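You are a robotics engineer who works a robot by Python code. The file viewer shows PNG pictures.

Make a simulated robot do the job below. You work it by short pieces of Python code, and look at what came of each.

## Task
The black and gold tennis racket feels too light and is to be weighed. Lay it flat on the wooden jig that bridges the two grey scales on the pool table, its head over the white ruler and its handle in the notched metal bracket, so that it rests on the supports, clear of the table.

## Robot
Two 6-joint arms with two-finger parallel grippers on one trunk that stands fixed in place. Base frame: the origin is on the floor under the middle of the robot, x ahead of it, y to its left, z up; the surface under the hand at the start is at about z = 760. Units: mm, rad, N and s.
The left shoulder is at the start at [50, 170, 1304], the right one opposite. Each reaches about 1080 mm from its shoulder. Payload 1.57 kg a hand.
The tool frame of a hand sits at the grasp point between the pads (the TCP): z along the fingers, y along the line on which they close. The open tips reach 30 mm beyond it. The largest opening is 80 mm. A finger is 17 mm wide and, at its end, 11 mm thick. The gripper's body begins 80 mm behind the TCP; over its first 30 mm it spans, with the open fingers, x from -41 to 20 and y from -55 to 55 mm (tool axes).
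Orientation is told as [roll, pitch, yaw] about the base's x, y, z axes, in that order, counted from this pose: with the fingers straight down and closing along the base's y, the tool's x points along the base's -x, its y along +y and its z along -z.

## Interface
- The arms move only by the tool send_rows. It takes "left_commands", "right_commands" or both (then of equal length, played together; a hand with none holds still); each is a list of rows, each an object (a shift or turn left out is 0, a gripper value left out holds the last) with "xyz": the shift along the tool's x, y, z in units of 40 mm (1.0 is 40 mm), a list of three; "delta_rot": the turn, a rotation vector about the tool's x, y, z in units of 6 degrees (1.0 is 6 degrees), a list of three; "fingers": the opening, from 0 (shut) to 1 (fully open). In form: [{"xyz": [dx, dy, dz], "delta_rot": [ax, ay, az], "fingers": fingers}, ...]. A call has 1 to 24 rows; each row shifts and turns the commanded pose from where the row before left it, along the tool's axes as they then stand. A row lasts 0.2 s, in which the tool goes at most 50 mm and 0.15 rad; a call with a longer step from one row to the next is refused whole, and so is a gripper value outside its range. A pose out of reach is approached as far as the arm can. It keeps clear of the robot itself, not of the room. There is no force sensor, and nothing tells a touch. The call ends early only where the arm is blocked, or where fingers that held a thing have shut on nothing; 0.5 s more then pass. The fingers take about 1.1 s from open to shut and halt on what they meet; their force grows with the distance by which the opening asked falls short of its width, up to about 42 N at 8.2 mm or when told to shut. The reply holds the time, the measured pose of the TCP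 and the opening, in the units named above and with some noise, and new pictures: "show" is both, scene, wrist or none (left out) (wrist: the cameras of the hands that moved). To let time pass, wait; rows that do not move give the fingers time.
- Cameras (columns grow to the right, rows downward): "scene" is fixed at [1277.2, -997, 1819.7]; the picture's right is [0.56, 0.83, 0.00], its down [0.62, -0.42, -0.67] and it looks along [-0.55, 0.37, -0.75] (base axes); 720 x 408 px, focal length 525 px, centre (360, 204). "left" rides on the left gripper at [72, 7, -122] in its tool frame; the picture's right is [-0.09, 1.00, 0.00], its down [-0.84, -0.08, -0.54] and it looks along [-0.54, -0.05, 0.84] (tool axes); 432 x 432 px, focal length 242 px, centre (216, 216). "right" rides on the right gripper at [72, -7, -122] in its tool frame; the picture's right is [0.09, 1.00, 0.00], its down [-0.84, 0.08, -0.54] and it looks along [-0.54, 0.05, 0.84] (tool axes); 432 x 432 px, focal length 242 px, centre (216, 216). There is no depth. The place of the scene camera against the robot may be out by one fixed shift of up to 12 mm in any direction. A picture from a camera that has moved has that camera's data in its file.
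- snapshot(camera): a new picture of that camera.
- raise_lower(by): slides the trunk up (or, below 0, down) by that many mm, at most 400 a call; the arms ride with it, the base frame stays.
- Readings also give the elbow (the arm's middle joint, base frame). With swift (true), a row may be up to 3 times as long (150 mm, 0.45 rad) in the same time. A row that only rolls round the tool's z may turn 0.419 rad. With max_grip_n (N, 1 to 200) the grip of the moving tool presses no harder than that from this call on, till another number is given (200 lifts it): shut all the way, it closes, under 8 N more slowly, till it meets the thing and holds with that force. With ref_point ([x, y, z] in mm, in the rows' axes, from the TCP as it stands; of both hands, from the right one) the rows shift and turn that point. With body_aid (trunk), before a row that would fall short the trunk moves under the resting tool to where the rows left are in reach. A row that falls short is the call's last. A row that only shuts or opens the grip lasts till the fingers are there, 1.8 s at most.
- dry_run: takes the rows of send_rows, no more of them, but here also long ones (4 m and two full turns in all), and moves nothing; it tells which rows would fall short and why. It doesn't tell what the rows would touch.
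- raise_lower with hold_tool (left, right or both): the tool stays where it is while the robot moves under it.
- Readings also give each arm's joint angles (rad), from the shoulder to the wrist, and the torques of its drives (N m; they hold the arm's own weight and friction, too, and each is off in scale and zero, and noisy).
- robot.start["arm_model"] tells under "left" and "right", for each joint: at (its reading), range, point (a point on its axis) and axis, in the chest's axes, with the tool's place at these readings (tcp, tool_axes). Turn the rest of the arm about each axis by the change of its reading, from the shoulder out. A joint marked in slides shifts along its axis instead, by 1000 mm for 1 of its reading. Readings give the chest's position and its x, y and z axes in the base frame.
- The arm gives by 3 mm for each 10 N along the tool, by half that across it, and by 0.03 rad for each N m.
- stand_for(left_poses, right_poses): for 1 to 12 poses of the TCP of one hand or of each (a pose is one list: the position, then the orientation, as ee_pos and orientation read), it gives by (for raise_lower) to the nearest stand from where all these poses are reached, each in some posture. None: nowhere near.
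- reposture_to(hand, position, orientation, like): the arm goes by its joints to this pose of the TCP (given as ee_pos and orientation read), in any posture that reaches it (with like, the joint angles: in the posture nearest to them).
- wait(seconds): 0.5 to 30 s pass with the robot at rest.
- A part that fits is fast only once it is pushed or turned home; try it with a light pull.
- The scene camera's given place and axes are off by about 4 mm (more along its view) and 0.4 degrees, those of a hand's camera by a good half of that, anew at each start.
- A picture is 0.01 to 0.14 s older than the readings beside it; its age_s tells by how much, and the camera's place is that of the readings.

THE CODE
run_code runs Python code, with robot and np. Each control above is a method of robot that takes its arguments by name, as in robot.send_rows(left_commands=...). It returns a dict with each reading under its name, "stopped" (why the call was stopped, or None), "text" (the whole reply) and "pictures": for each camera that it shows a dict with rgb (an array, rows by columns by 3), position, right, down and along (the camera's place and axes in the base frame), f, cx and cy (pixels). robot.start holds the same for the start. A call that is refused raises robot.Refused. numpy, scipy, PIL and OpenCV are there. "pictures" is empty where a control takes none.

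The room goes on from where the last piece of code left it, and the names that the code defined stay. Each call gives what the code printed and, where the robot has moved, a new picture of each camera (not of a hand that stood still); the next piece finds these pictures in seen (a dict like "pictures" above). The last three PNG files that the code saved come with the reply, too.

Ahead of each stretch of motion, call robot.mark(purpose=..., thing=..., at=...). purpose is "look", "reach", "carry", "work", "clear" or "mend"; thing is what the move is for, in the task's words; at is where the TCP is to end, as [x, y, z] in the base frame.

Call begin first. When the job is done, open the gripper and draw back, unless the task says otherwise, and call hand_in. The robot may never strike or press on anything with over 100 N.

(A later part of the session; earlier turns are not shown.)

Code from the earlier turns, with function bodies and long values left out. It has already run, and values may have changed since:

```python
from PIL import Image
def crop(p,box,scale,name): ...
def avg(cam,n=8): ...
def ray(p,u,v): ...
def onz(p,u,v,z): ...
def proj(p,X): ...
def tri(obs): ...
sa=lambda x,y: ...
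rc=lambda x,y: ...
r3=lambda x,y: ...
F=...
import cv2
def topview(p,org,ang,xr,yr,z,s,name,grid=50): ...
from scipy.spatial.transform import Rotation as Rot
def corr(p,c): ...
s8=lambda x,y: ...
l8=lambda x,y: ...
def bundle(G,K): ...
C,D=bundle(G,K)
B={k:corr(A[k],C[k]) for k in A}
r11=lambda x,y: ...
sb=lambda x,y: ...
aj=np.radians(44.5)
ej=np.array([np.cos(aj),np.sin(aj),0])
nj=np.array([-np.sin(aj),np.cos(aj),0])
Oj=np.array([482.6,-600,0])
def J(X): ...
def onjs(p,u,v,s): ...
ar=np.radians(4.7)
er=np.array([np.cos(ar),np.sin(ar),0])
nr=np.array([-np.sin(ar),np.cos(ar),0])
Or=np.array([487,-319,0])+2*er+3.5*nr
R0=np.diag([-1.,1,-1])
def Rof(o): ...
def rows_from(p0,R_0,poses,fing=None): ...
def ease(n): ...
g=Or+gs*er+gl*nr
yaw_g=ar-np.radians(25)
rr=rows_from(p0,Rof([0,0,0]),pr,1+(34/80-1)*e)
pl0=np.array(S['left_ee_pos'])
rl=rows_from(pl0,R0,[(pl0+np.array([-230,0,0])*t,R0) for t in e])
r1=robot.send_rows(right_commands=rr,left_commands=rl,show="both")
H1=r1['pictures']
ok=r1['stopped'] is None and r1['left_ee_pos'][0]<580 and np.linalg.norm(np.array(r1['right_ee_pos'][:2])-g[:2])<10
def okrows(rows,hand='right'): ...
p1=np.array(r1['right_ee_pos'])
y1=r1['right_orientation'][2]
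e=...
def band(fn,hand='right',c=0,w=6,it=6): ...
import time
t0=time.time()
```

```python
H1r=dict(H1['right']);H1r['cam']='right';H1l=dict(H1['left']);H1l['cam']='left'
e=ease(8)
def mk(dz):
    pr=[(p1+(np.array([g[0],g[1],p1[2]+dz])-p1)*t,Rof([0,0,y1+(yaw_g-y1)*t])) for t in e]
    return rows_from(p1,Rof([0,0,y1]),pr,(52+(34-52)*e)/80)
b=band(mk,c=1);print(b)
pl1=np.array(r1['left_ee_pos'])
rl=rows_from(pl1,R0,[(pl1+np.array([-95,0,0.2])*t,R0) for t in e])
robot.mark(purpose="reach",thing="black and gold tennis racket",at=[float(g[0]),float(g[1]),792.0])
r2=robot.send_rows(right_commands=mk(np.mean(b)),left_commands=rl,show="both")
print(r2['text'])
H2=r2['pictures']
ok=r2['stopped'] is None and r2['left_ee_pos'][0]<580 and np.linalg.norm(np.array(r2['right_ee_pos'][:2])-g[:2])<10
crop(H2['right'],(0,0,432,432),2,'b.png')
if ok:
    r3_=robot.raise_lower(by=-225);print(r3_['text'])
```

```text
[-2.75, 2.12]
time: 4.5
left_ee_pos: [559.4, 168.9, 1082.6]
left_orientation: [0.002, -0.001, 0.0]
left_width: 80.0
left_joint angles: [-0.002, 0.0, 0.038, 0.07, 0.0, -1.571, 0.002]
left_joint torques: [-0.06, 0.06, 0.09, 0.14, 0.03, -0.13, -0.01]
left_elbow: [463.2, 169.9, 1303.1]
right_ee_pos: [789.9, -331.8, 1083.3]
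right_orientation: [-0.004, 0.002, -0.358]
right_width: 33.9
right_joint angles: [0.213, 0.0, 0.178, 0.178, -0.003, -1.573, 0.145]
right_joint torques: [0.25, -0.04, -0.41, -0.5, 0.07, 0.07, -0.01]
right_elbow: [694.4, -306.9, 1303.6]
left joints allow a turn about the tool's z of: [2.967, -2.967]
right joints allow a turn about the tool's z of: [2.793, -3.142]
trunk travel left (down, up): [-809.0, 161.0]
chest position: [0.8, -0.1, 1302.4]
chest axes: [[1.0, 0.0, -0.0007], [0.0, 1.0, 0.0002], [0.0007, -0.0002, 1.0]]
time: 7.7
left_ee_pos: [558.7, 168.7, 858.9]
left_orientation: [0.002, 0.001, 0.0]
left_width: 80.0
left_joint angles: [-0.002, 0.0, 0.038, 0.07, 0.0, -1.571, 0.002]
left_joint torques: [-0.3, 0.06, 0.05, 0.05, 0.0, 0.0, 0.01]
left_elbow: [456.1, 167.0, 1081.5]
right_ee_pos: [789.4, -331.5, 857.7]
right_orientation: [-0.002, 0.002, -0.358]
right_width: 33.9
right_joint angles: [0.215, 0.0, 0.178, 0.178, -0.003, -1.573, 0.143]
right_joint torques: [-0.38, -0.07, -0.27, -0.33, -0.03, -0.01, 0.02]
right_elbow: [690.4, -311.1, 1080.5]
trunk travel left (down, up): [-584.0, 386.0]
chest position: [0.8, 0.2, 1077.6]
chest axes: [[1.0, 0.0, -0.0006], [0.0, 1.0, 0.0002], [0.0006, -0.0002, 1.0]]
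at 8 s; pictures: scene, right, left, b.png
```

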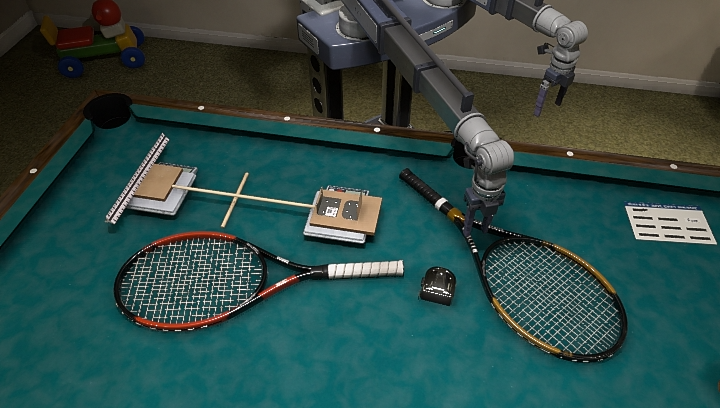

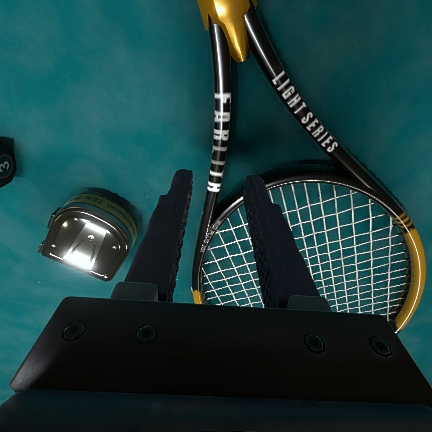

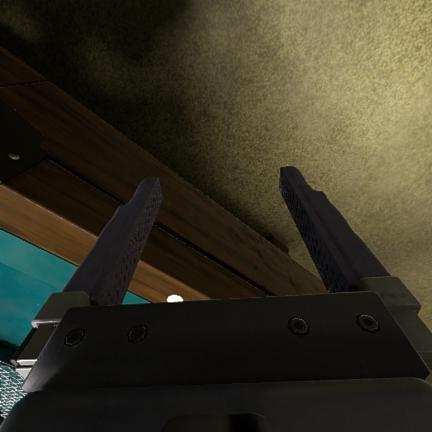

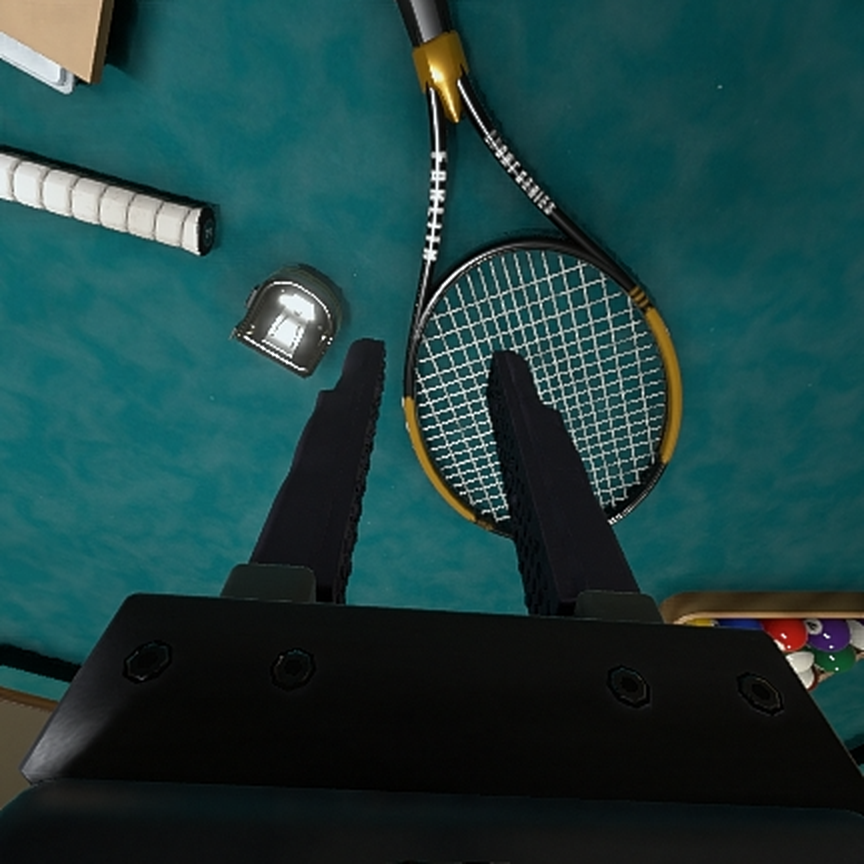

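```python
H2r=dict(H2['right']);H2r['cam']='right'
H3r,_=avg('right',4);H3r['cam']='right'
S3,_=avg('scene',3);S3['cam']='scene'
c3=corr(H3r,C['right']);c2=corr(H2r,C['right']);c1=corr(H1r,C['right'])
p3=np.array(r3_['right_ee_pos']);y3=r3_['right_orientation'][2]
im=topview(c3,p3,y3,(-110,90),(-50,110),776,6,None,grid=10)
for sg in (1,-1):
    cv2.rectangle(im,(int((110-8.5)*6),int((110-sg*17)*6)),(int((110+8.5)*6),int((110-sg*29)*6)),(255,0,0),2)
Image.fromarray(im).save('a.png')
def ncc(pa,pb,org,ang,xr,yr,z,s=1,hp=8,lo=1):
    o=[]
    for p in (pa,pb):
        a=topview(p,org,ang,xr,yr,z,s,None,grid=0).astype(np.float32).mean(2)
        a=cv2.GaussianBlur(a,(0,0),lo*s)-cv2.GaussianBlur(a,(0,0),hp*s);o.append((a-a.mean())/a.std())
    return (o[0]*o[1]).mean(),o
for nm,pa,pb in [('3-2',c3,c2),('3-s',c3,B['scene']),('2-s',c2,B['scene']),('3-1',c3,c1)]:
    zs=np.arange(762,786,1.);v=[ncc(pa,pb,Or,ar,(385,450),(35,85),z,2,4,.7)[0] for z in zs];print('strings',nm,zs[np.argmax(v)],max(v))
    zs=np.arange(745,775,1.);v=[ncc(pa,pb,Or,ar,(215,320),(85,190),z,1,15,1.5)[0] for z in zs];print('cloth',nm,zs[np.argmax(v)],max(v))
crop(H3r,(130,0,400,230),5,'b.png')
crop(S3,(440,170,530,260),11,'c.png')
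R3=Rof(r3_['right_orientation'])
for sg in (-1,1):
    for x in (8.5,-8.5): print(sg,x,(proj(c3,p3+R3@[x,sg*17,30])-[130,0])*5,(proj(B['scene'],p3+R3@[x,sg*22,30])-[440,170])*11)
```

```text
strings 3-2 775.0 0.39375427
cloth 3-2 762.0 0.015252521
strings 3-s 770.0 0.37090752
cloth 3-s 747.0 0.06531939
strings 2-s 768.0 0.33895305
cloth 2-s 760.0 0.26127595
strings 3-1 773.0 0.36771002
cloth 3-1 763.0 0.104328394
-1 8.5 [302.28 836.35] [281.64 681.37]
-1 -8.5 [297.83 953.18] [310.08 740.62]
1 8.5 [561.15 859.32] [468.34 644.67]
1 -8.5 [542.69 973.76] [498.24 703.28]
at 8 s; pictures: a.png, b.png, c.png
```

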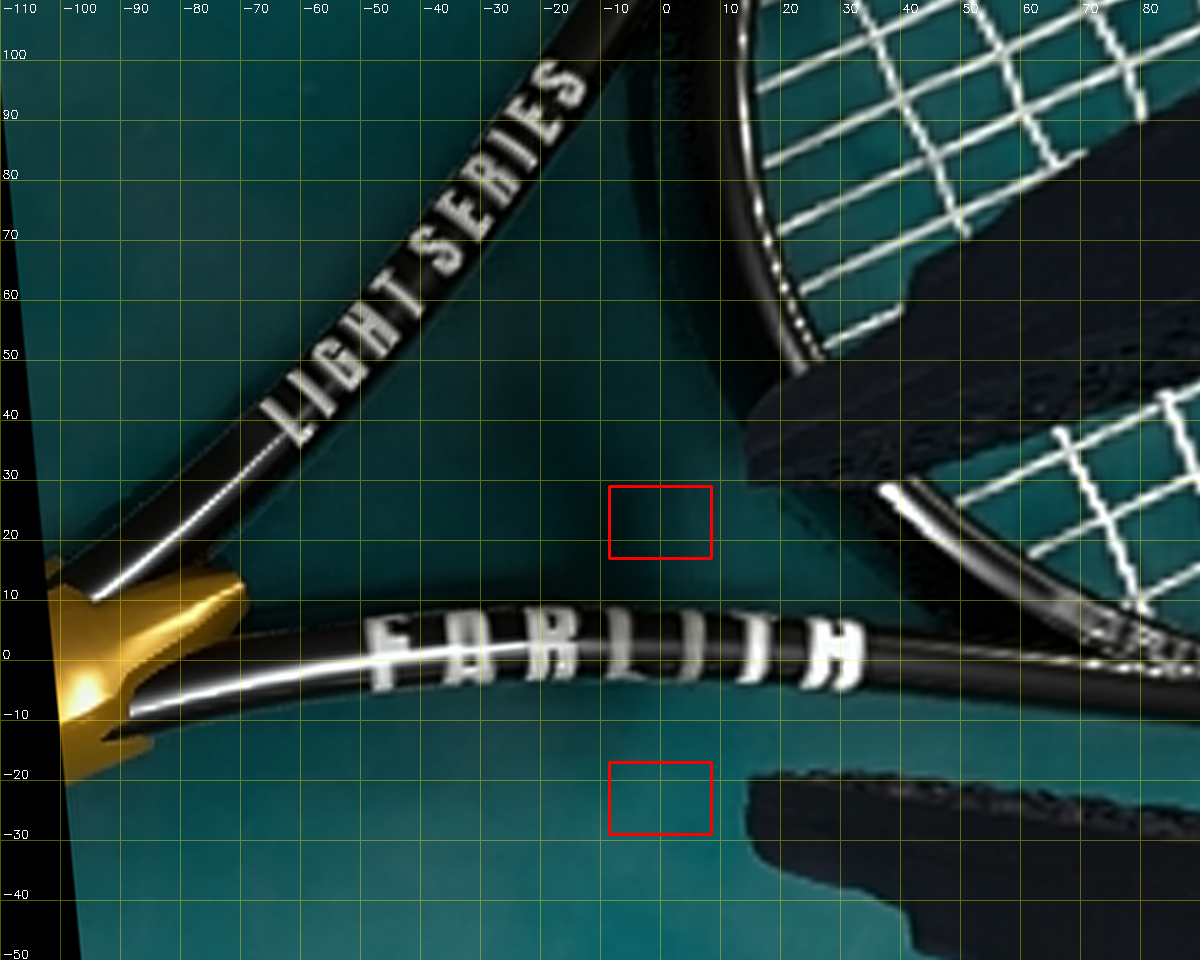

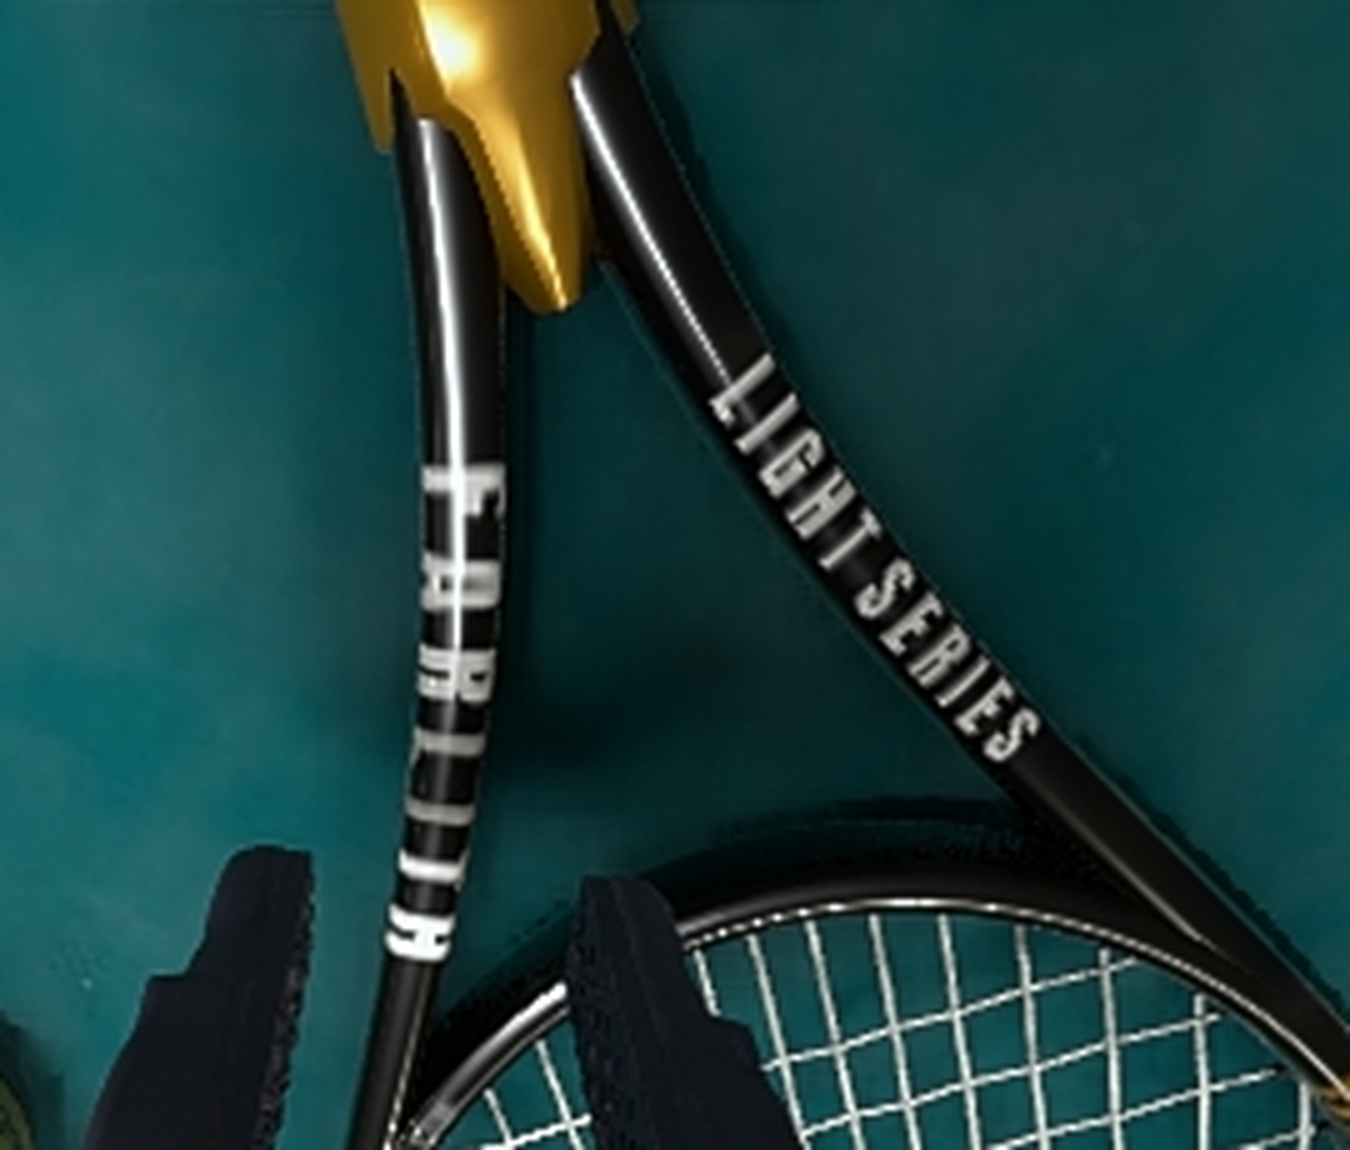

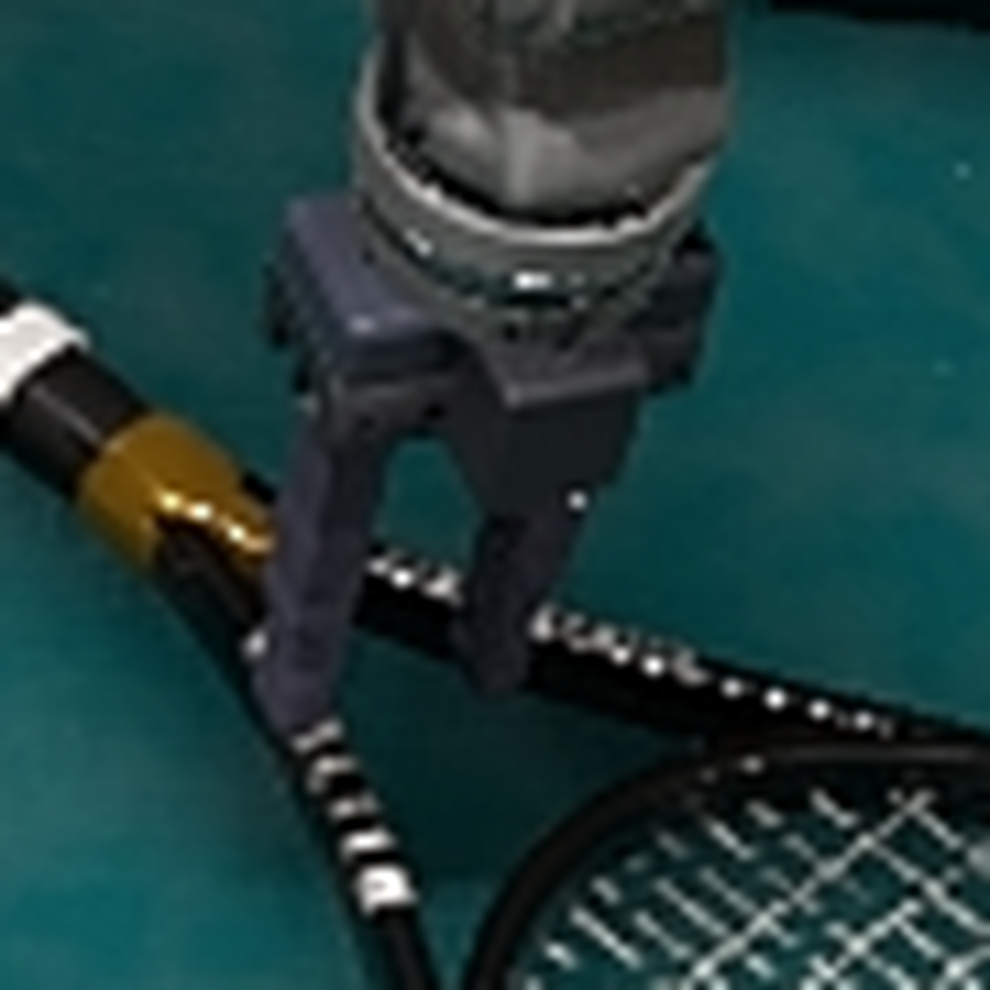

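```python
robot.mark(purpose="reach",thing="black and gold tennis racket",at=[789.5,-331.5,794.5])
r4=robot.raise_lower(by=-63.5);print(r4['text'])
H4r,_=avg('right',3);H4r['cam']='right'
if r4['stopped'] is None:
    w=Rot.from_matrix(Rof([0,0,0]).T@Rof([0,0,np.radians(-2.2)])).as_rotvec()/np.radians(6)
    r5=robot.send_rows(right_commands=[{'delta_rot':[float(a) for a in w],'fingers':0.3},{'fingers':0.0}],show='both');print(r5['text'])
crop(H4r,(0,0,432,432),2,'a.png')
```

```text
time: 9.1
left_ee_pos: [558.9, 169.9, 795.8]
left_orientation: [0.002, 0.001, 0.0]
left_width: 80.0
left_joint angles: [-0.002, 0.0, 0.038, 0.07, 0.0, -1.571, 0.0]
left_joint torques: [-0.43, 0.05, -0.11, -0.05, 0.05, -0.02, 0.04]
left_elbow: [457.1, 174.0, 1016.0]
right_ee_pos: [789.5, -331.7, 794.3]
right_orientation: [-0.002, 0.002, -0.358]
right_width: 33.9
right_joint angles: [0.215, 0.0, 0.178, 0.178, -0.003, -1.573, 0.143]
right_joint torques: [-0.32, -0.07, 0.05, -0.01, -0.03, -0.01, 0.01]
right_elbow: [691.4, -311.5, 1017.0]
trunk travel left (down, up): [-521.0, 449.0]
chest position: [0.3, 1.3, 1014.6]
chest axes: [[1.0, 0.0, -0.0006], [0.0, 1.0, 0.0002], [0.0006, -0.0002, 1.0]]
time: 10.2
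left_ee_pos: [559.0, 169.7, 795.7]
left_orientation: [0.0, 0.001, 0.0]
left_width: 80.0
left_joint angles: [-0.002, 0.0, 0.038, 0.07, 0.0, -1.571, 0.002]
left_joint torques: [0.04, 0.07, -0.27, 0.0, 0.02, -0.02, 0.0]
left_elbow: [458.2, 168.2, 1014.7]
right_ee_pos: [789.2, -330.6, 794.3]
right_orientation: [-0.001, 0.003, -0.388]
right_width: 12.0
right_joint angles: [0.215, 0.0, 0.178, 0.178, 0.0, -1.573, 0.171]
right_joint torques: [0.3, -0.08, 0.16, 0.11, 0.03, 0.05, 0.28]
right_elbow: [688.2, -310.3, 1015.6]
right joints allow a turn about the tool's z of: [2.793, -3.142]
trunk travel left (down, up): [-521.0, 449.0]
chest position: [0.3, 1.3, 1014.5]
chest axes: [[1.0, 0.0, -0.0006], [0.0, 1.0, 0.0002], [0.0006, -0.0002, 1.0]]
at 10 s; pictures: scene, right, left, a.png
```

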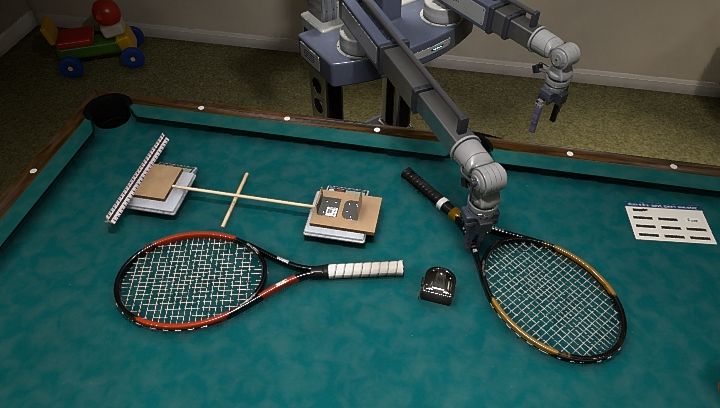

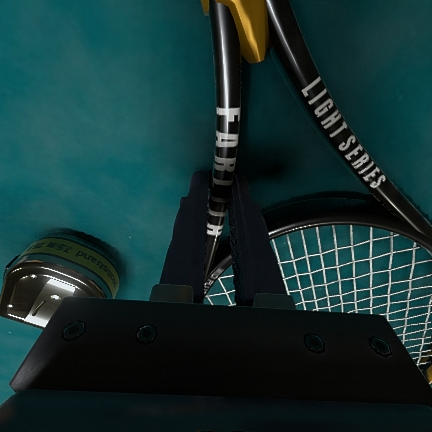

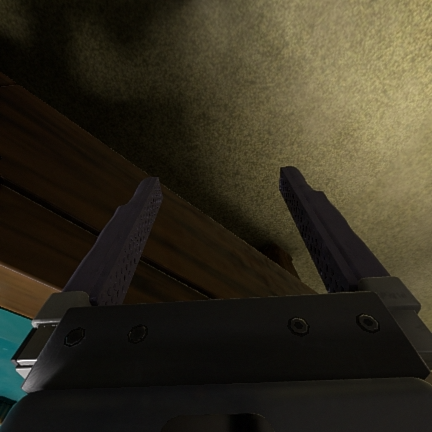

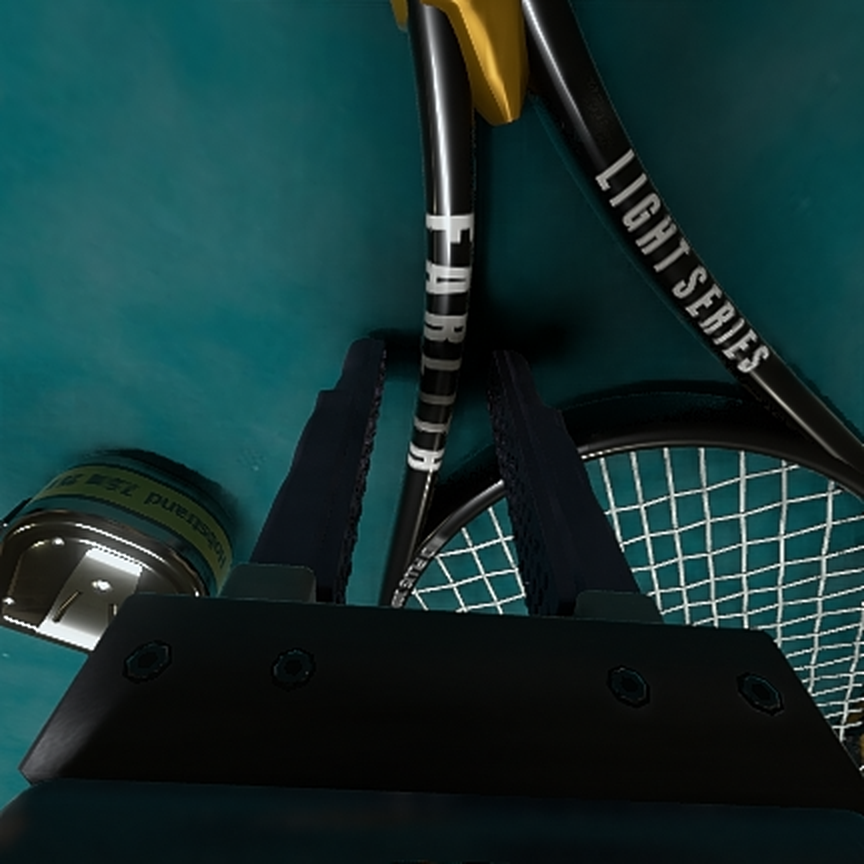

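```python
H5r,_=avg('right',3);H5r['cam']='right'
S5,_=avg('scene',3)
robot.mark(purpose="carry",thing="black and gold tennis racket",at=[319.0,-702.0,871.0])
r6=robot.raise_lower(by=140);print(r6['text'])
H6r,_=avg('right',3);H6r['cam']='right'
S6,_=avg('scene',3);s6=corr(S6,C['scene'])
dz=r6['right_ee_pos'][2]-794.3
topview(s6,Or,ar,(-30,720),(-170,170),773+dz,2,'a.png')
topview(corr(S5,C['scene']),Or,ar,(-30,720),(-170,170),773,2,'b.png');
```

```text
time: 12.4
left_ee_pos: [559.6, 168.9, 934.4]
left_orientation: [0.002, 0.001, 0.0]
left_width: 80.0
left_joint angles: [-0.002, 0.0, 0.038, 0.07, 0.0, -1.571, 0.002]
left_joint torques: [-0.2, 0.06, 0.13, 0.2, 0.01, -0.04, 0.01]
left_elbow: [458.3, 167.4, 1157.7]
right_ee_pos: [789.0, -331.6, 933.4]
right_orientation: [-0.003, 0.004, -0.397]
right_width: 11.9
right_joint angles: [0.215, 0.0, 0.178, 0.178, -0.003, -1.573, 0.182]
right_joint torques: [-0.45, -0.07, 0.08, 0.05, 0.09, -0.04, 0.02]
right_elbow: [692.2, -310.1, 1154.8]
trunk travel left (down, up): [-661.0, 309.0]
chest position: [2.1, 0.3, 1154.3]
chest axes: [[1.0, 0.0, -0.001], [0.0, 1.0, 0.0003], [0.001, -0.0003, 1.0]]
at 12 s; pictures: scene, right, left, a.png, b.png
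```

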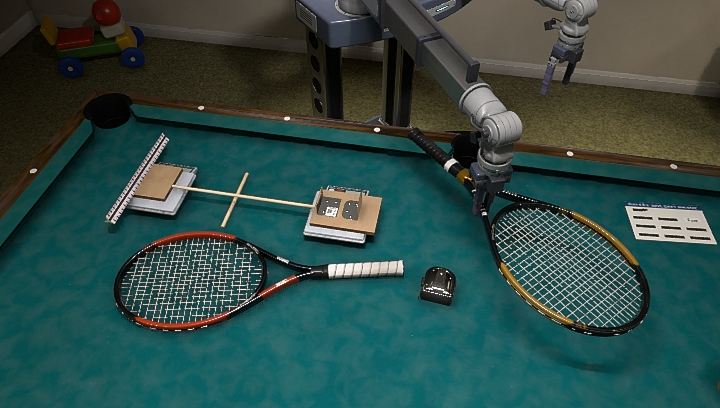

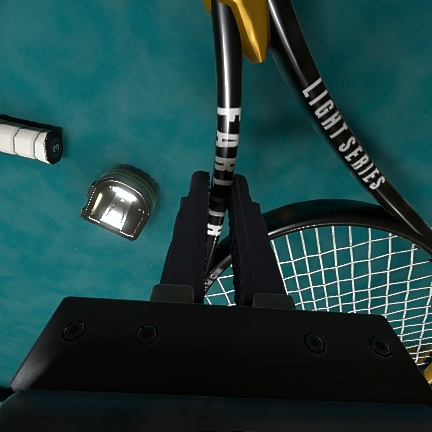

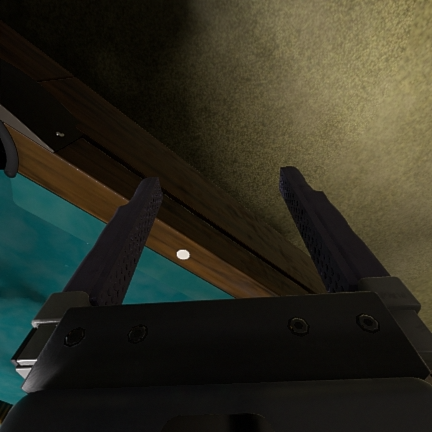

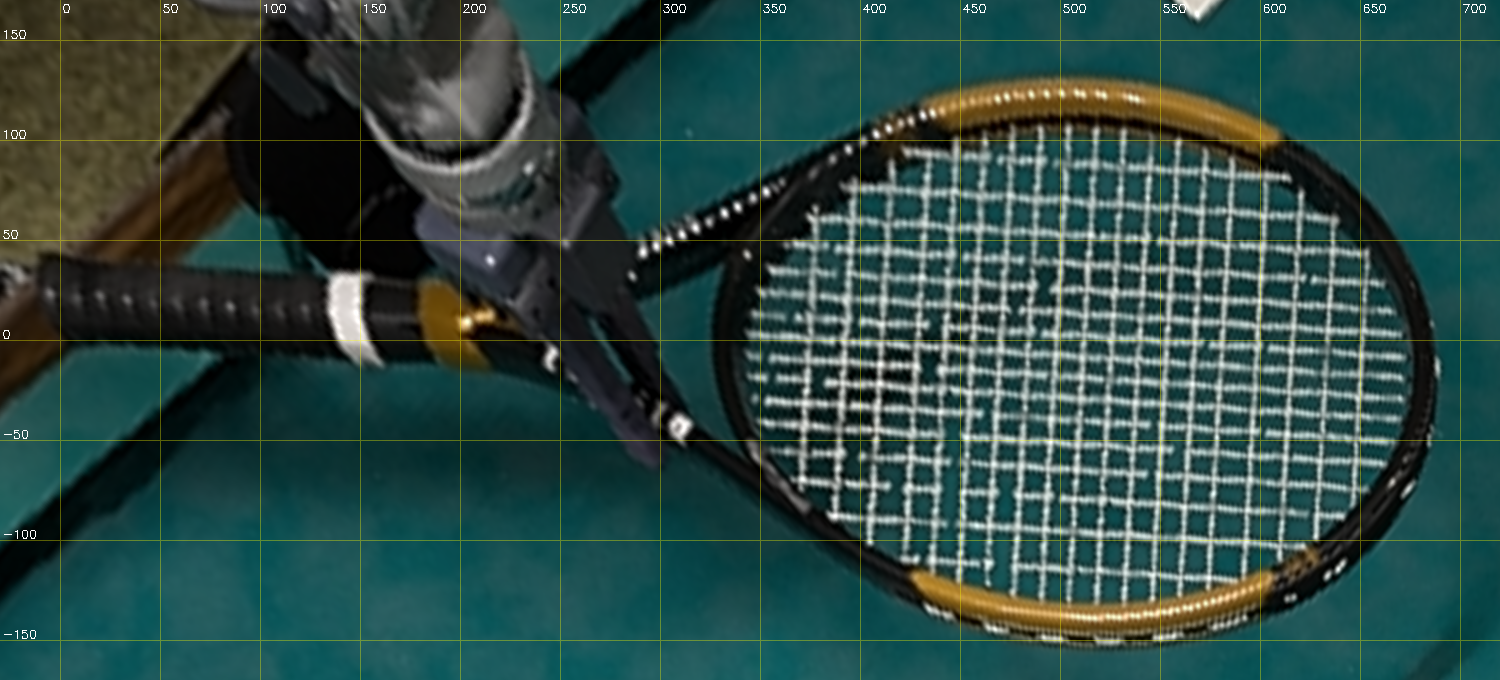

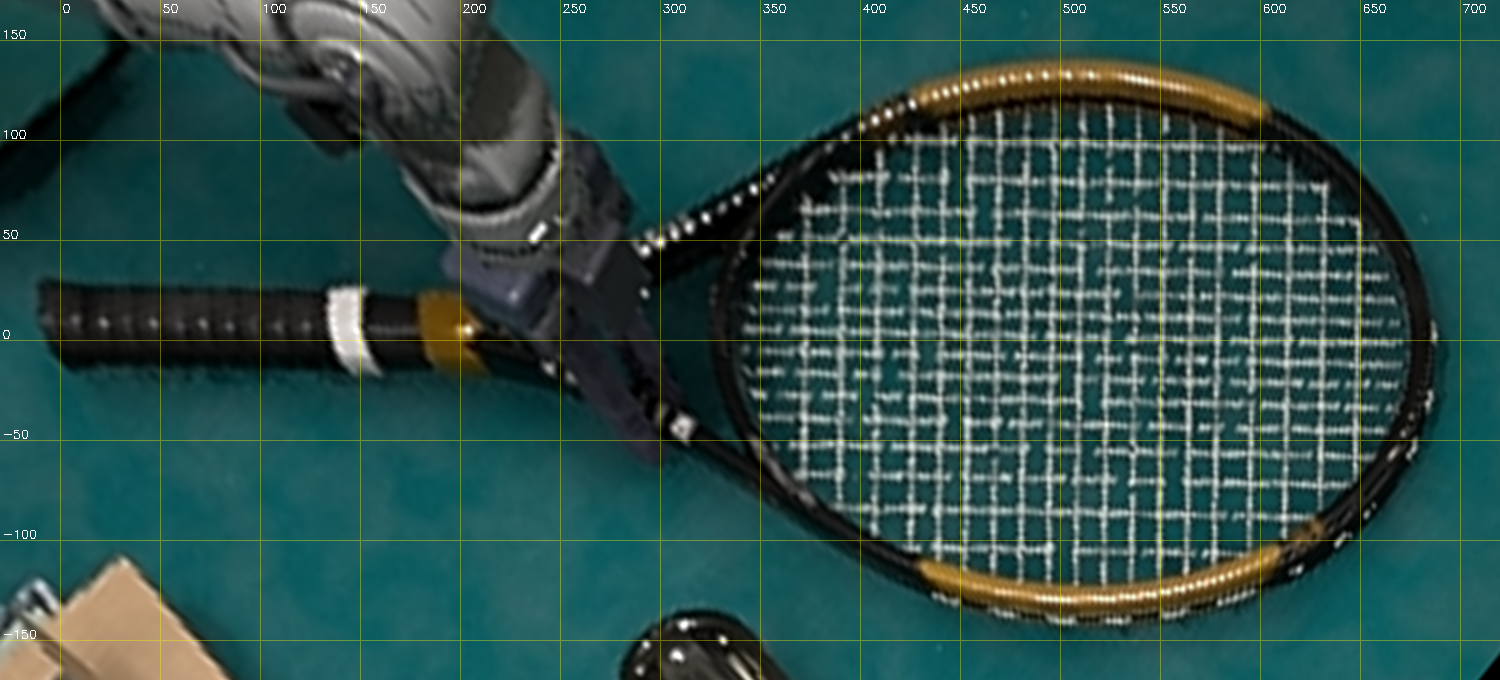

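```python
from scipy.optimize import minimize
Gc=np.array([789.5,-331.7,774.])
def moved(p,Rm,t):  # camera as seen from the racket's first place; X' = Rm(X-Gc)+t
    q=dict(p);q['position']=Rm.T@(p['position']-t)+Gc
    for k in('right','down','along'):q[k]=Rm.T@p[k]
    return q
def patch(p,pt):
    xr,yr,z,s,lo,hp=pt
    a=topview(p,Or,ar,xr,yr,z,s,None,grid=0).astype(np.float32)[:,:,0]
    a=cv2.GaussianBlur(a,(0,0),lo*s)-cv2.GaussianBlur(a,(0,0),hp*s);return (a-a.mean())/(a.std()+1e-6)
c4=corr(H4r,C['right'])
PH=[((215,240),(-14,14),780,2,.7,8),((243,280),(-38,-12),783,2,.7,6),((245,285),(10,45),783,2,.7,6),((285,322),(25,62),783,2,.7,6),((352,385),(0,50),774,2,1,5)]
PS=[((120,215),(-14,22),778,1,1.5,20),((400,620),(-80,80),773,1,1.5,6),((410,630),(85,150),778,1,2,20),((410,630),(-150,-85),778,1,2,20)]
refH=[patch(c4,pt) for pt in PH];refS=[patch(B['scene'],pt) for pt in PS]
def fitpose(ch,cs,R0_,t0_,ws=1):
    def f(x,v=False):
        Rm=R0_@Rot.from_rotvec(np.radians(x[3:])).as_matrix();t=t0_+x[:3]
        a=[(patch(moved(ch,Rm,t),pt)*r).mean() for pt,r in zip(PH,refH)]
        b=[(patch(moved(cs,Rm,t),pt)*r).mean() for pt,r in zip(PS,refS)] if ws else []
        if v: print(np.array(a),np.array(b))
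        return -sum(a)-ws*sum(b)
    s=minimize(f,np.zeros(6),method='Nelder-Mead',options=dict(initial_simplex=np.vstack([np.zeros(6),np.eye(6)*.8]),xatol=.02,fatol=1e-4,maxfev=900))
    f(s.x,True);print(s.x)
    return R0_@Rot.from_rotvec(np.radians(s.x[3:])).as_matrix(),t0_+s.x[:3]
c6=corr(H6r,C['right'])
Rz=lambda a:Rot.from_euler('z',a).as_matrix()
for ws in (0,1):
    Rm6,t6=fitpose(c6,s6,Rz(np.radians(-2.6)),Gc+[-.5,0,139],ws)
    print(Rot.from_matrix(Rm6).as_euler('xyz',degrees=True),t6, 'butt',Rm6@(Or+[0,0,777]-Gc)+t6,'tip',Rm6@(Or+686*er+[0,0,772]-Gc)+t6)
```

```text
[0.99 0.99 0.99 0.99 0.97] []
[-0.73  0.56  3.21 -0.33  0.19 -0.95]
[-0.33  0.19 -3.55] [ 788.27 -331.14  916.21] butt [ 489.07 -296.18  920.12] tip [1174.91 -282.42  912.51]
[0.97 0.97 0.96 0.97 0.91] [0.94 0.85 0.93 0.94]
[-0.16  0.81  1.58  0.06  0.42 -0.97]
[ 0.06  0.42 -3.57] [ 788.84 -330.89  914.58] butt [ 489.68 -295.87  919.8 ] tip [1175.49 -282.28  909.84]
at 12 s; pictures: none, as the robot has not moved
```

```python
h1=lambda x,y:(c1,x/2,y/2)
for nm,xy in [('board nr',(320,228)),('board fr',(415,79)),('s3',(164,23)),('s4',(280,38)),('s5',(258,78)),('s6',(264,114))]:
    o=F[nm]; X,e_=tri([(B['scene'],)+o[0][1:],(B['right'],)+o[1][1:],h1(*xy)]);print(nm,J(X),e_)
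p6=np.array(r6['right_ee_pos']);y6=r6['right_orientation'][2]
butt6=np.array([489.5,-296.0,0]);dyaw=(aj-np.pi)-(ar+np.radians(-3.56))
buttT=Oj+109*ej+1.7*nj
pT=buttT+Rz(dyaw)@(p6*[1,1,0]-butt6);pT[2]=p6[2];yT=y6+dyaw
print(pT,yT,np.degrees(dyaw))
def trap(n,k):
    v=np.array([min(1,np.sin(np.pi/2*min(1,(i+.5)/k)),np.sin(np.pi/2*min(1,(n-i-.5)/k))) for i in range(n)]);return np.cumsum(v)/v.sum()
e=trap(24,6)
def mk(dz,n=24,tilt=(0,0)):
    pr=[(p6+(pT-p6)*t+[0,0,dz*t/e[n-1]],Rof([0,0,y6+dyaw*t])) for t in e[:n]]
    return rows_from(p6,Rof([tilt[0],tilt[1],y6]),pr)
for tilt in [(0,0),(-.002,.003)]:
    for n in (6,12,18,24): print(tilt,n,band(lambda dz:mk(dz,n,tilt),it=4))
```

```text
board nr [166.29 -57.7  812.58] [array([0.2, 0. ]), array([ 0.3, -0.3]), array([-0.6,  0.3])]
board fr [165.08  59.59 812.54] [array([ 0.4, -0. ]), array([ 0. , -0.2]), array([-0.7, -0.2])]
s3 [ 26.5  -17.28 811.76] [array([0.3, 0.2]), array([ 0.5, -0.2]), array([-1.2, -0.3])]
s4 [ 86.12  21.93 812.54] [array([0.4, 0.1]), array([ 0.4, -0.3]), array([-1.2, -0.2])]
s5 [ 85.59  -4.97 813.49] [array([0.4, 0.1]), array([ 0.3, -0.3]), array([-1.1, -0.1])]
s6 [ 97.89 -20.03 812.43] [array([0.4, 0.1]), array([ 0.3, -0.3]), array([-1. , -0.2])]
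[ 316.96 -702.14  933.4 ] -2.781817889925052 -136.64
(0, 0) 6 [-1.5, 3.38]
(0, 0) 12 [-2.25, 2.62]
(0, 0) 18 [-3.75, 0.75]
(0, 0) 24 [-2.62, 0.75]
(-0.002, 0.003) 6 [-0.75, 3.75]
(-0.002, 0.003) 12 [-1.12, 3.75]
(-0.002, 0.003) 18 [-1.88, 2.25]
(-0.002, 0.003) 24 [-0.75, 2.62]
at 12 s; pictures: scene
```

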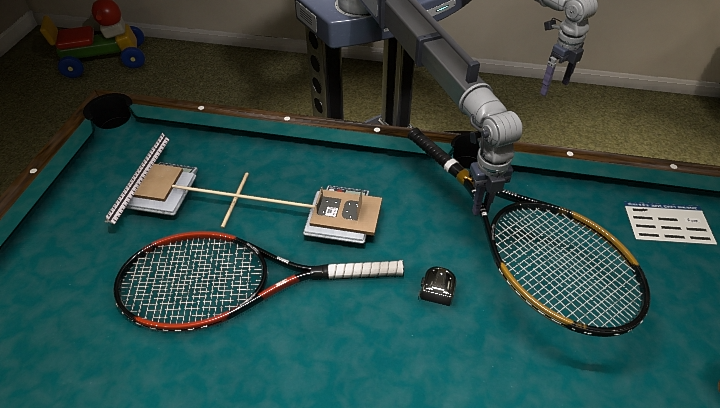

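```python
def mk2(dz):
    pr=[(p6+(pT-p6)*t+[0,0,dz*min(1,(i+1)/5)],Rof([0,0,y6+dyaw*t])) for i,t in enumerate(e)]
    return rows_from(p6,Rof([-.002,.003,y6]),pr)
b=band(mk2,c=1,it=5);print(b)
robot.mark(purpose="carry",thing="black and gold tennis racket",at=[float(pT[0]),float(pT[1]),869.0])
r7=robot.send_rows(right_commands=mk2(float(np.mean(b))));print(r7['text'])
```

```text
[-0.5, 2.12]
time: 17.5
left_ee_pos: [558.4, 167.6, 934.2]
left_orientation: [0.002, -0.001, 0.0]
left_width: 80.0
left_joint angles: [-0.002, 0.0, 0.038, 0.07, 0.0, -1.571, 0.002]
left_joint torques: [-0.03, 0.07, -0.08, 0.01, 0.0, -0.02, 0.0]
left_elbow: [458.3, 167.4, 1157.7]
right_ee_pos: [315.8, -701.8, 934.8]
right_orientation: [0.001, 0.004, -2.783]
right_width: 11.8
right_joint angles: [1.108, 0.0, 0.098, 0.098, 0.0, -1.567, 1.676]
right_joint torques: [-0.41, -0.05, 0.04, 0.0, -0.08, 0.14, 0.03]
right_elbow: [266.8, -612.7, 1156.3]
right joints allow a turn about the tool's z of: [0.0, 0.0]
trunk travel left (down, up): [-661.0, 309.0]
chest position: [1.2, -1.1, 1155.0]
chest axes: [[1.0, 0.0, -0.0001], [0.0, 1.0, 0.001], [0.0001, -0.001, 1.0]]
at 18 s; pictures: scene, right
```

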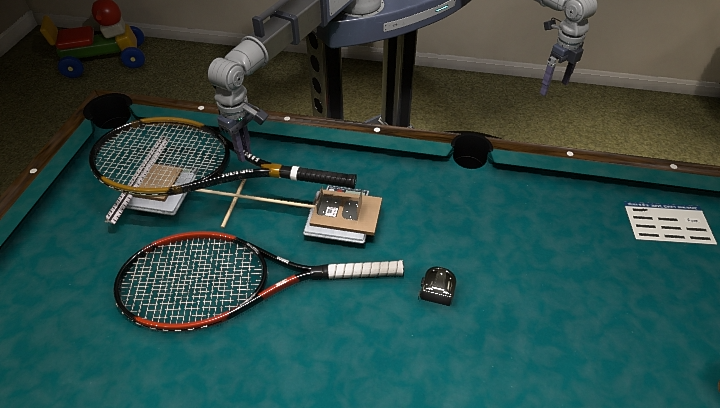

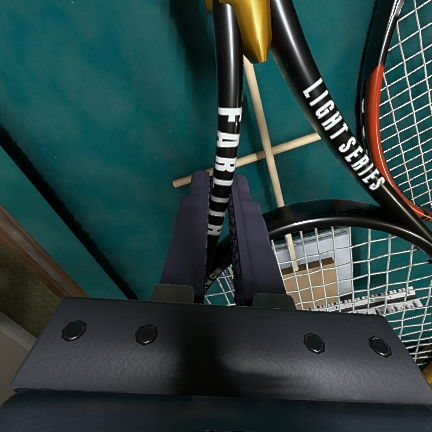

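```python
H7r,_=avg('right',3);S7,_=avg('scene',4);c7=corr(H7r,C['right']);s7=corr(S7,C['scene'])
p7=np.array(r7['right_ee_pos']);R7=Rof(r7['right_orientation']);R6=Rof(r6['right_orientation'])
Rm7=R7@R6.T@Rm6;t7=p7+R7@R6.T@(t6-p6)
W=lambda s,l,z,Rm=None,t=None:(Rm7 if Rm is None else Rm)@(Or+s*er+l*nr+[0,0,z]-Gc)+(t7 if t is None else t)
print('pred butt',J(W(0,0,777)),'notch pt',J(W(97,0,776)),'ruler pts',J(W(603,105,772.5)),J(W(603,-105,772.5)))
Rm7b,t7b=fitpose(c7,s7,Rm7,t7,0)
print('hand fit butt',J(W(0,0,777,Rm7b,t7b)),J(W(603,0,772.5,Rm7b,t7b)))
topview(s7,Oj,aj,(-600,160),(-170,170),917,2,'a.png')
topview(c7,Oj,aj,(-560,-100),(-170,170),808,3,'b.png',grid=20)
crop(S7,(260,150,390,250),10,'c.png')
```

```text
pred butt [108.16   2.22 920.87] notch pt [ 11.16   2.33 919.33] ruler pts [-494.95 -102.04  913.54] [-494.67  107.96  912.43]
[0.78 0.82 0.8  0.67 0.33] []
[ 3.33  1.34  2.97 -3.86 -1.87 -1.36]
hand fit butt [110.39  -6.14 912.71] [-492.37    8.79  921.56]
at 18 s; pictures: a.png, b.png, c.png
```

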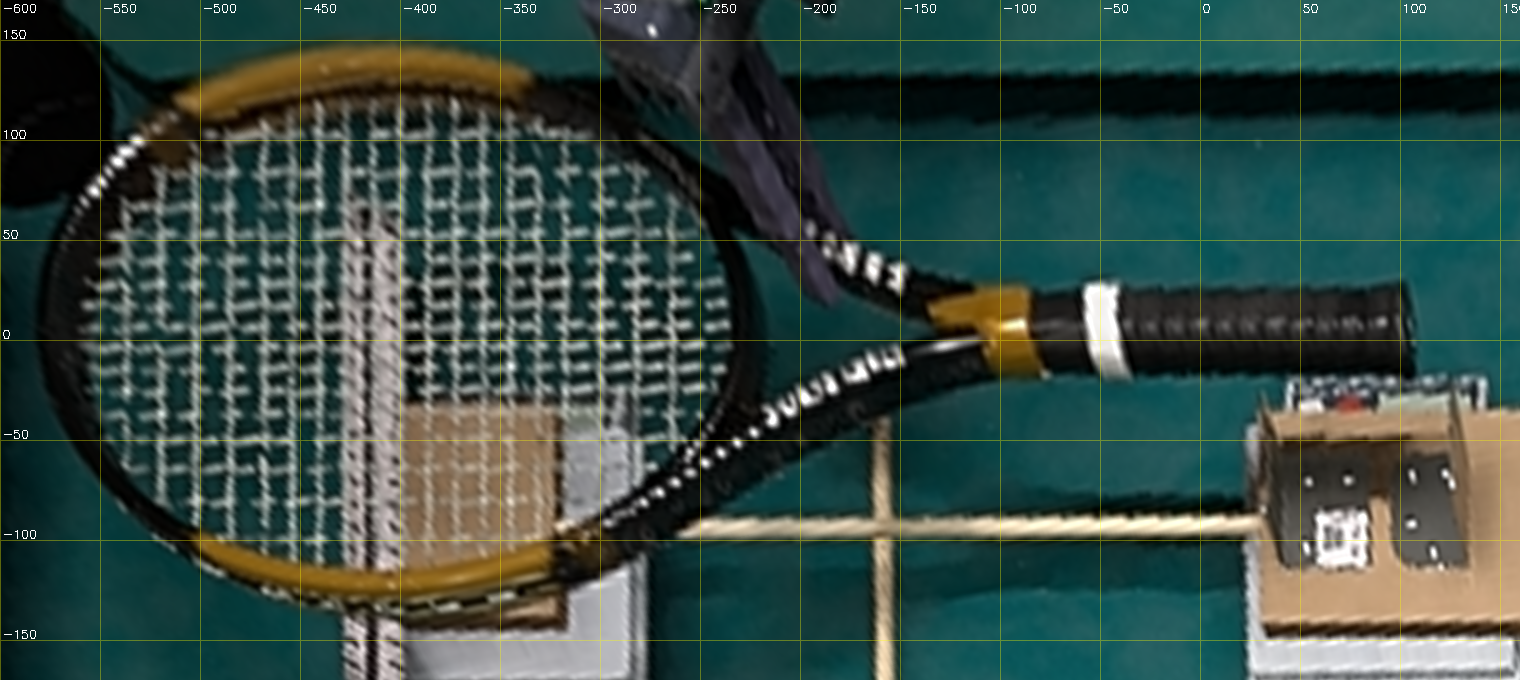

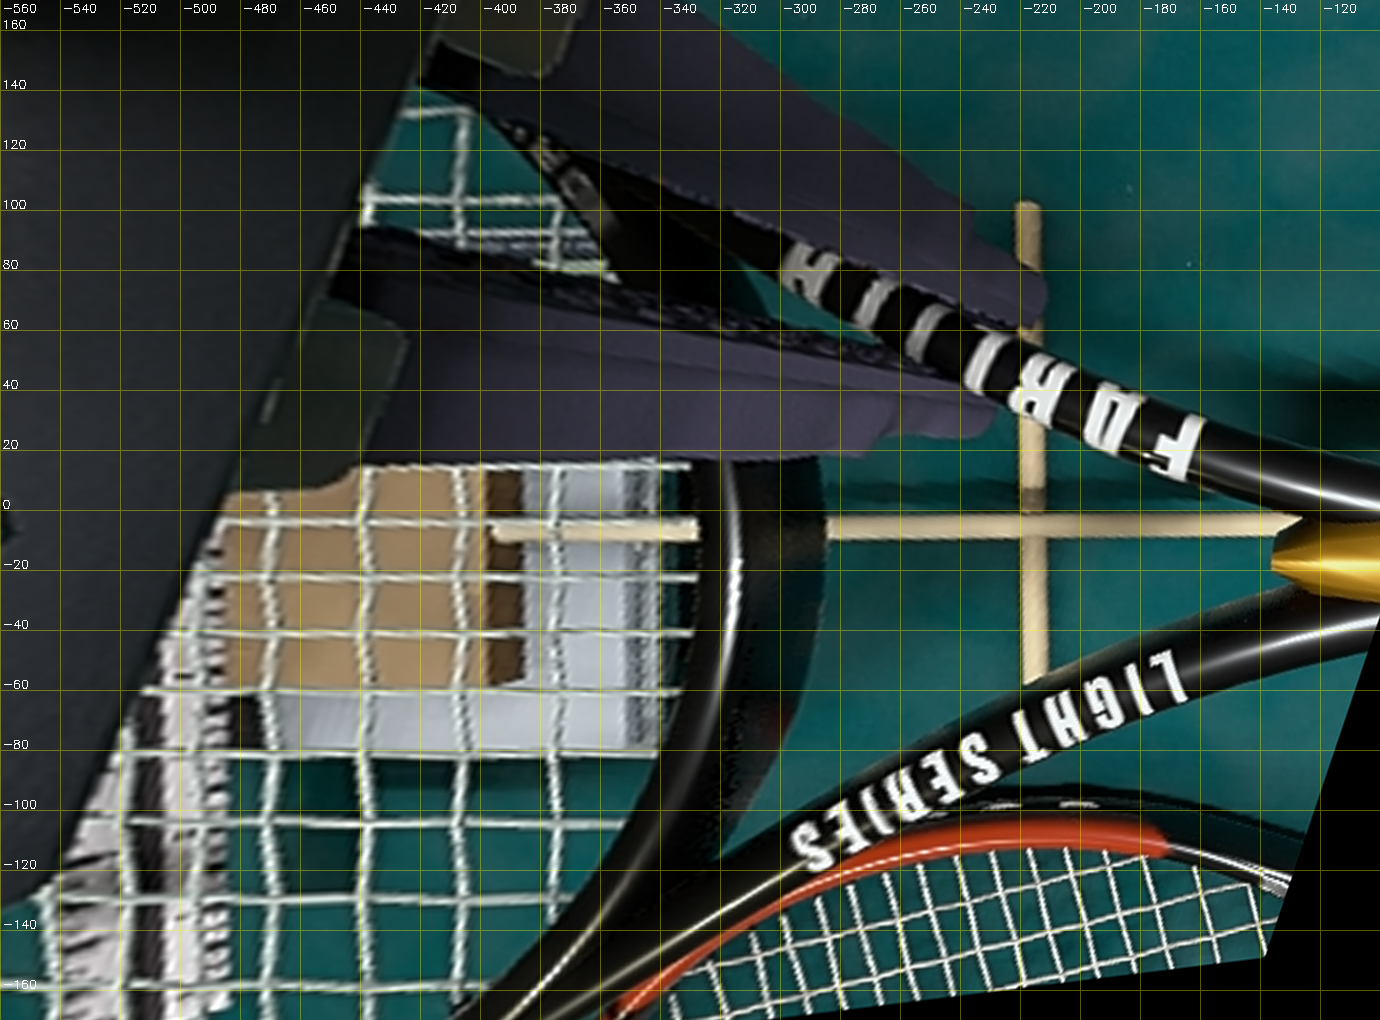

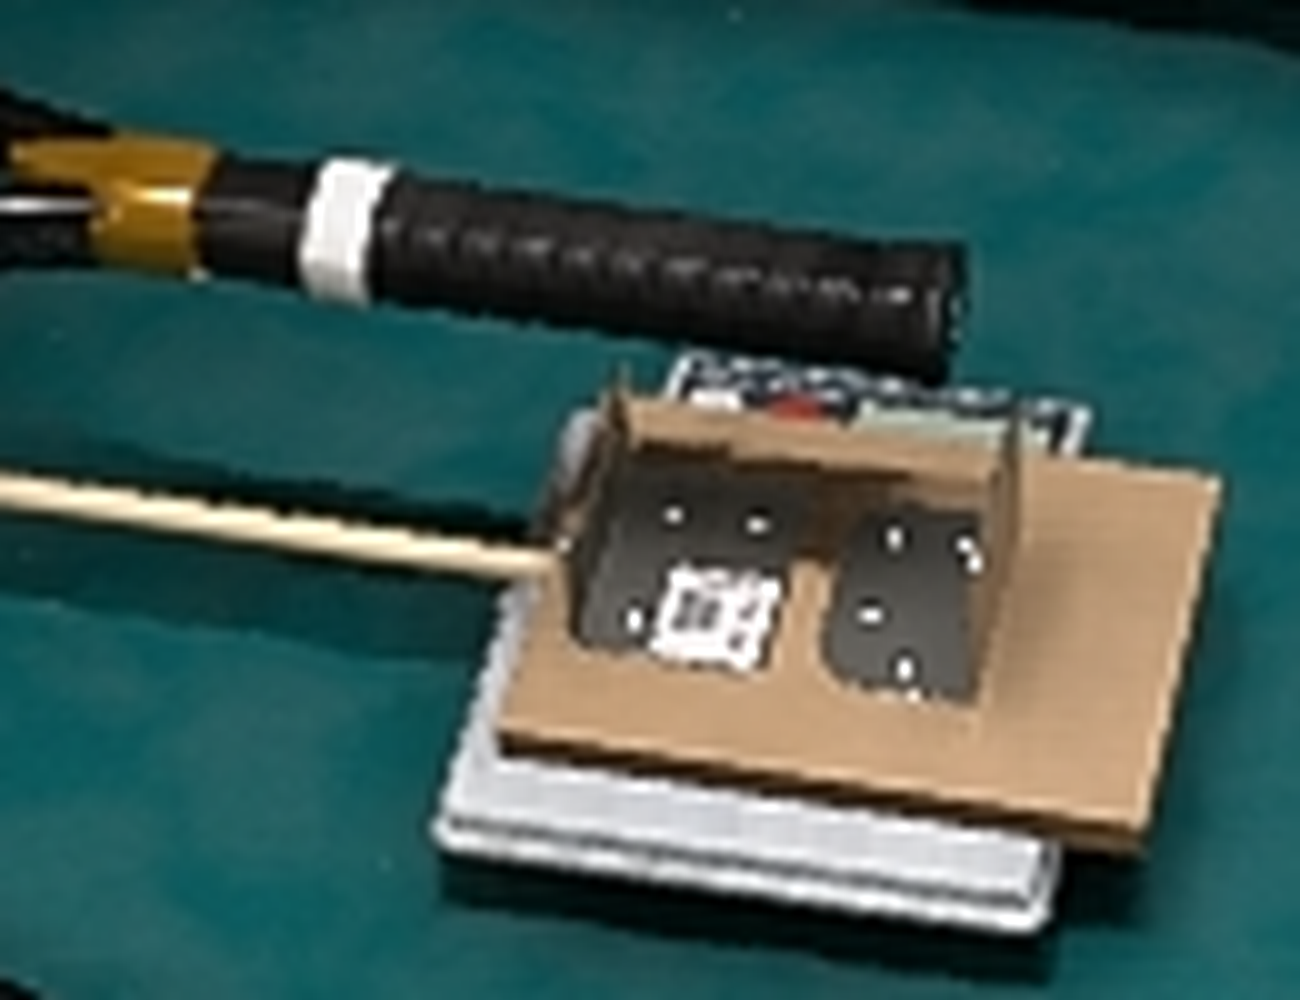

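```python
robot.mark(purpose="carry",thing="black and gold tennis racket",at=[316.0,-702.0,869.0])
r8=robot.raise_lower(by=-64);print(r8['text'])
H8r,_=avg('right',3);S8,_=avg('scene',4);c8=corr(H8r,C['right']);s8_=corr(S8,C['scene'])
def shift(a,b,box):
    x0,y0,x1,y1=box;ga=np.asarray(a['rgb'],np.float32)[:,:,0];gb=np.asarray(b['rgb'],np.float32)[:,:,0]
    T=cv2.resize(ga[y0:y1,x0:x1],None,fx=4,fy=4,interpolation=cv2.INTER_CUBIC);I=cv2.resize(gb[y0-6:y1+6,x0-6:x1+6],None,fx=4,fy=4,interpolation=cv2.INTER_CUBIC)
    m=cv2.matchTemplate(I,T,cv2.TM_CCOEFF_NORMED);_,v,_,l=cv2.minMaxLoc(m);return (l[0]/4-6,l[1]/4-6,round(v,2))
BX=[(245,10,275,55),(213,103,243,150),(298,75,335,125),(350,145,385,192)]
print([shift(H6r,H7r,b) for b in BX]);print([shift(H7r,H8r,b) for b in BX])
topview(s8_,Oj,aj,(-600,160),(-170,170),853,2,'a.png')
crop(S8,(260,160,390,250),10,'c.png')
i1=topview(c8,Oj,aj,(-560,-400),(-180,40),837,4,None,grid=20);i2=topview(B['scene'],Oj,aj,(-560,-400),(-180,40),837,4,None,grid=20);i0=topview(c7,Oj,aj,(-560,-400),(-180,40),837,4,None,grid=20)
Image.fromarray(np.hstack([i0,i2])).save('b.png')
```

```text
time: 18.9
left_ee_pos: [557.9, 169.1, 870.7]
left_orientation: [0.002, -0.001, 0.0]
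left_width: 80.0
left_joint angles: [-0.002, 0.0, 0.038, 0.07, 0.0, -1.571, 0.002]
left_joint torques: [0.08, 0.07, 0.23, 0.28, -0.02, -0.03, 0.01]
left_elbow: [458.4, 172.3, 1091.4]
right_ee_pos: [315.1, -702.7, 870.2]
right_orientation: [-0.001, 0.004, -2.782]
right_width: 11.8
right_joint angles: [1.108, 0.0, 0.096, 0.096, 0.002, -1.569, 1.672]
right_joint torques: [0.52, -0.06, 0.66, 0.68, -0.01, 0.2, 0.02]
right_elbow: [269.8, -611.1, 1090.9]
trunk travel left (down, up): [-597.0, 373.0]
chest position: [-0.2, 0.2, 1091.8]
chest axes: [[1.0, 0.0, -0.0001], [0.0, 1.0, 0.0008], [0.0001, -0.0008, 1.0]]
[(5.25, -6.0, 0.8), (1.0, 0.0, 0.81), (0.5, 0.5, 0.96), (-0.25, 0.75, 0.78)]
[(0.25, 0.75, 1.0), (0.0, 0.25, 1.0), (0.25, 0.25, 0.99), (0.25, 0.5, 0.77)]
at 19 s; pictures: scene, right, left, a.png, c.png, b.png
```

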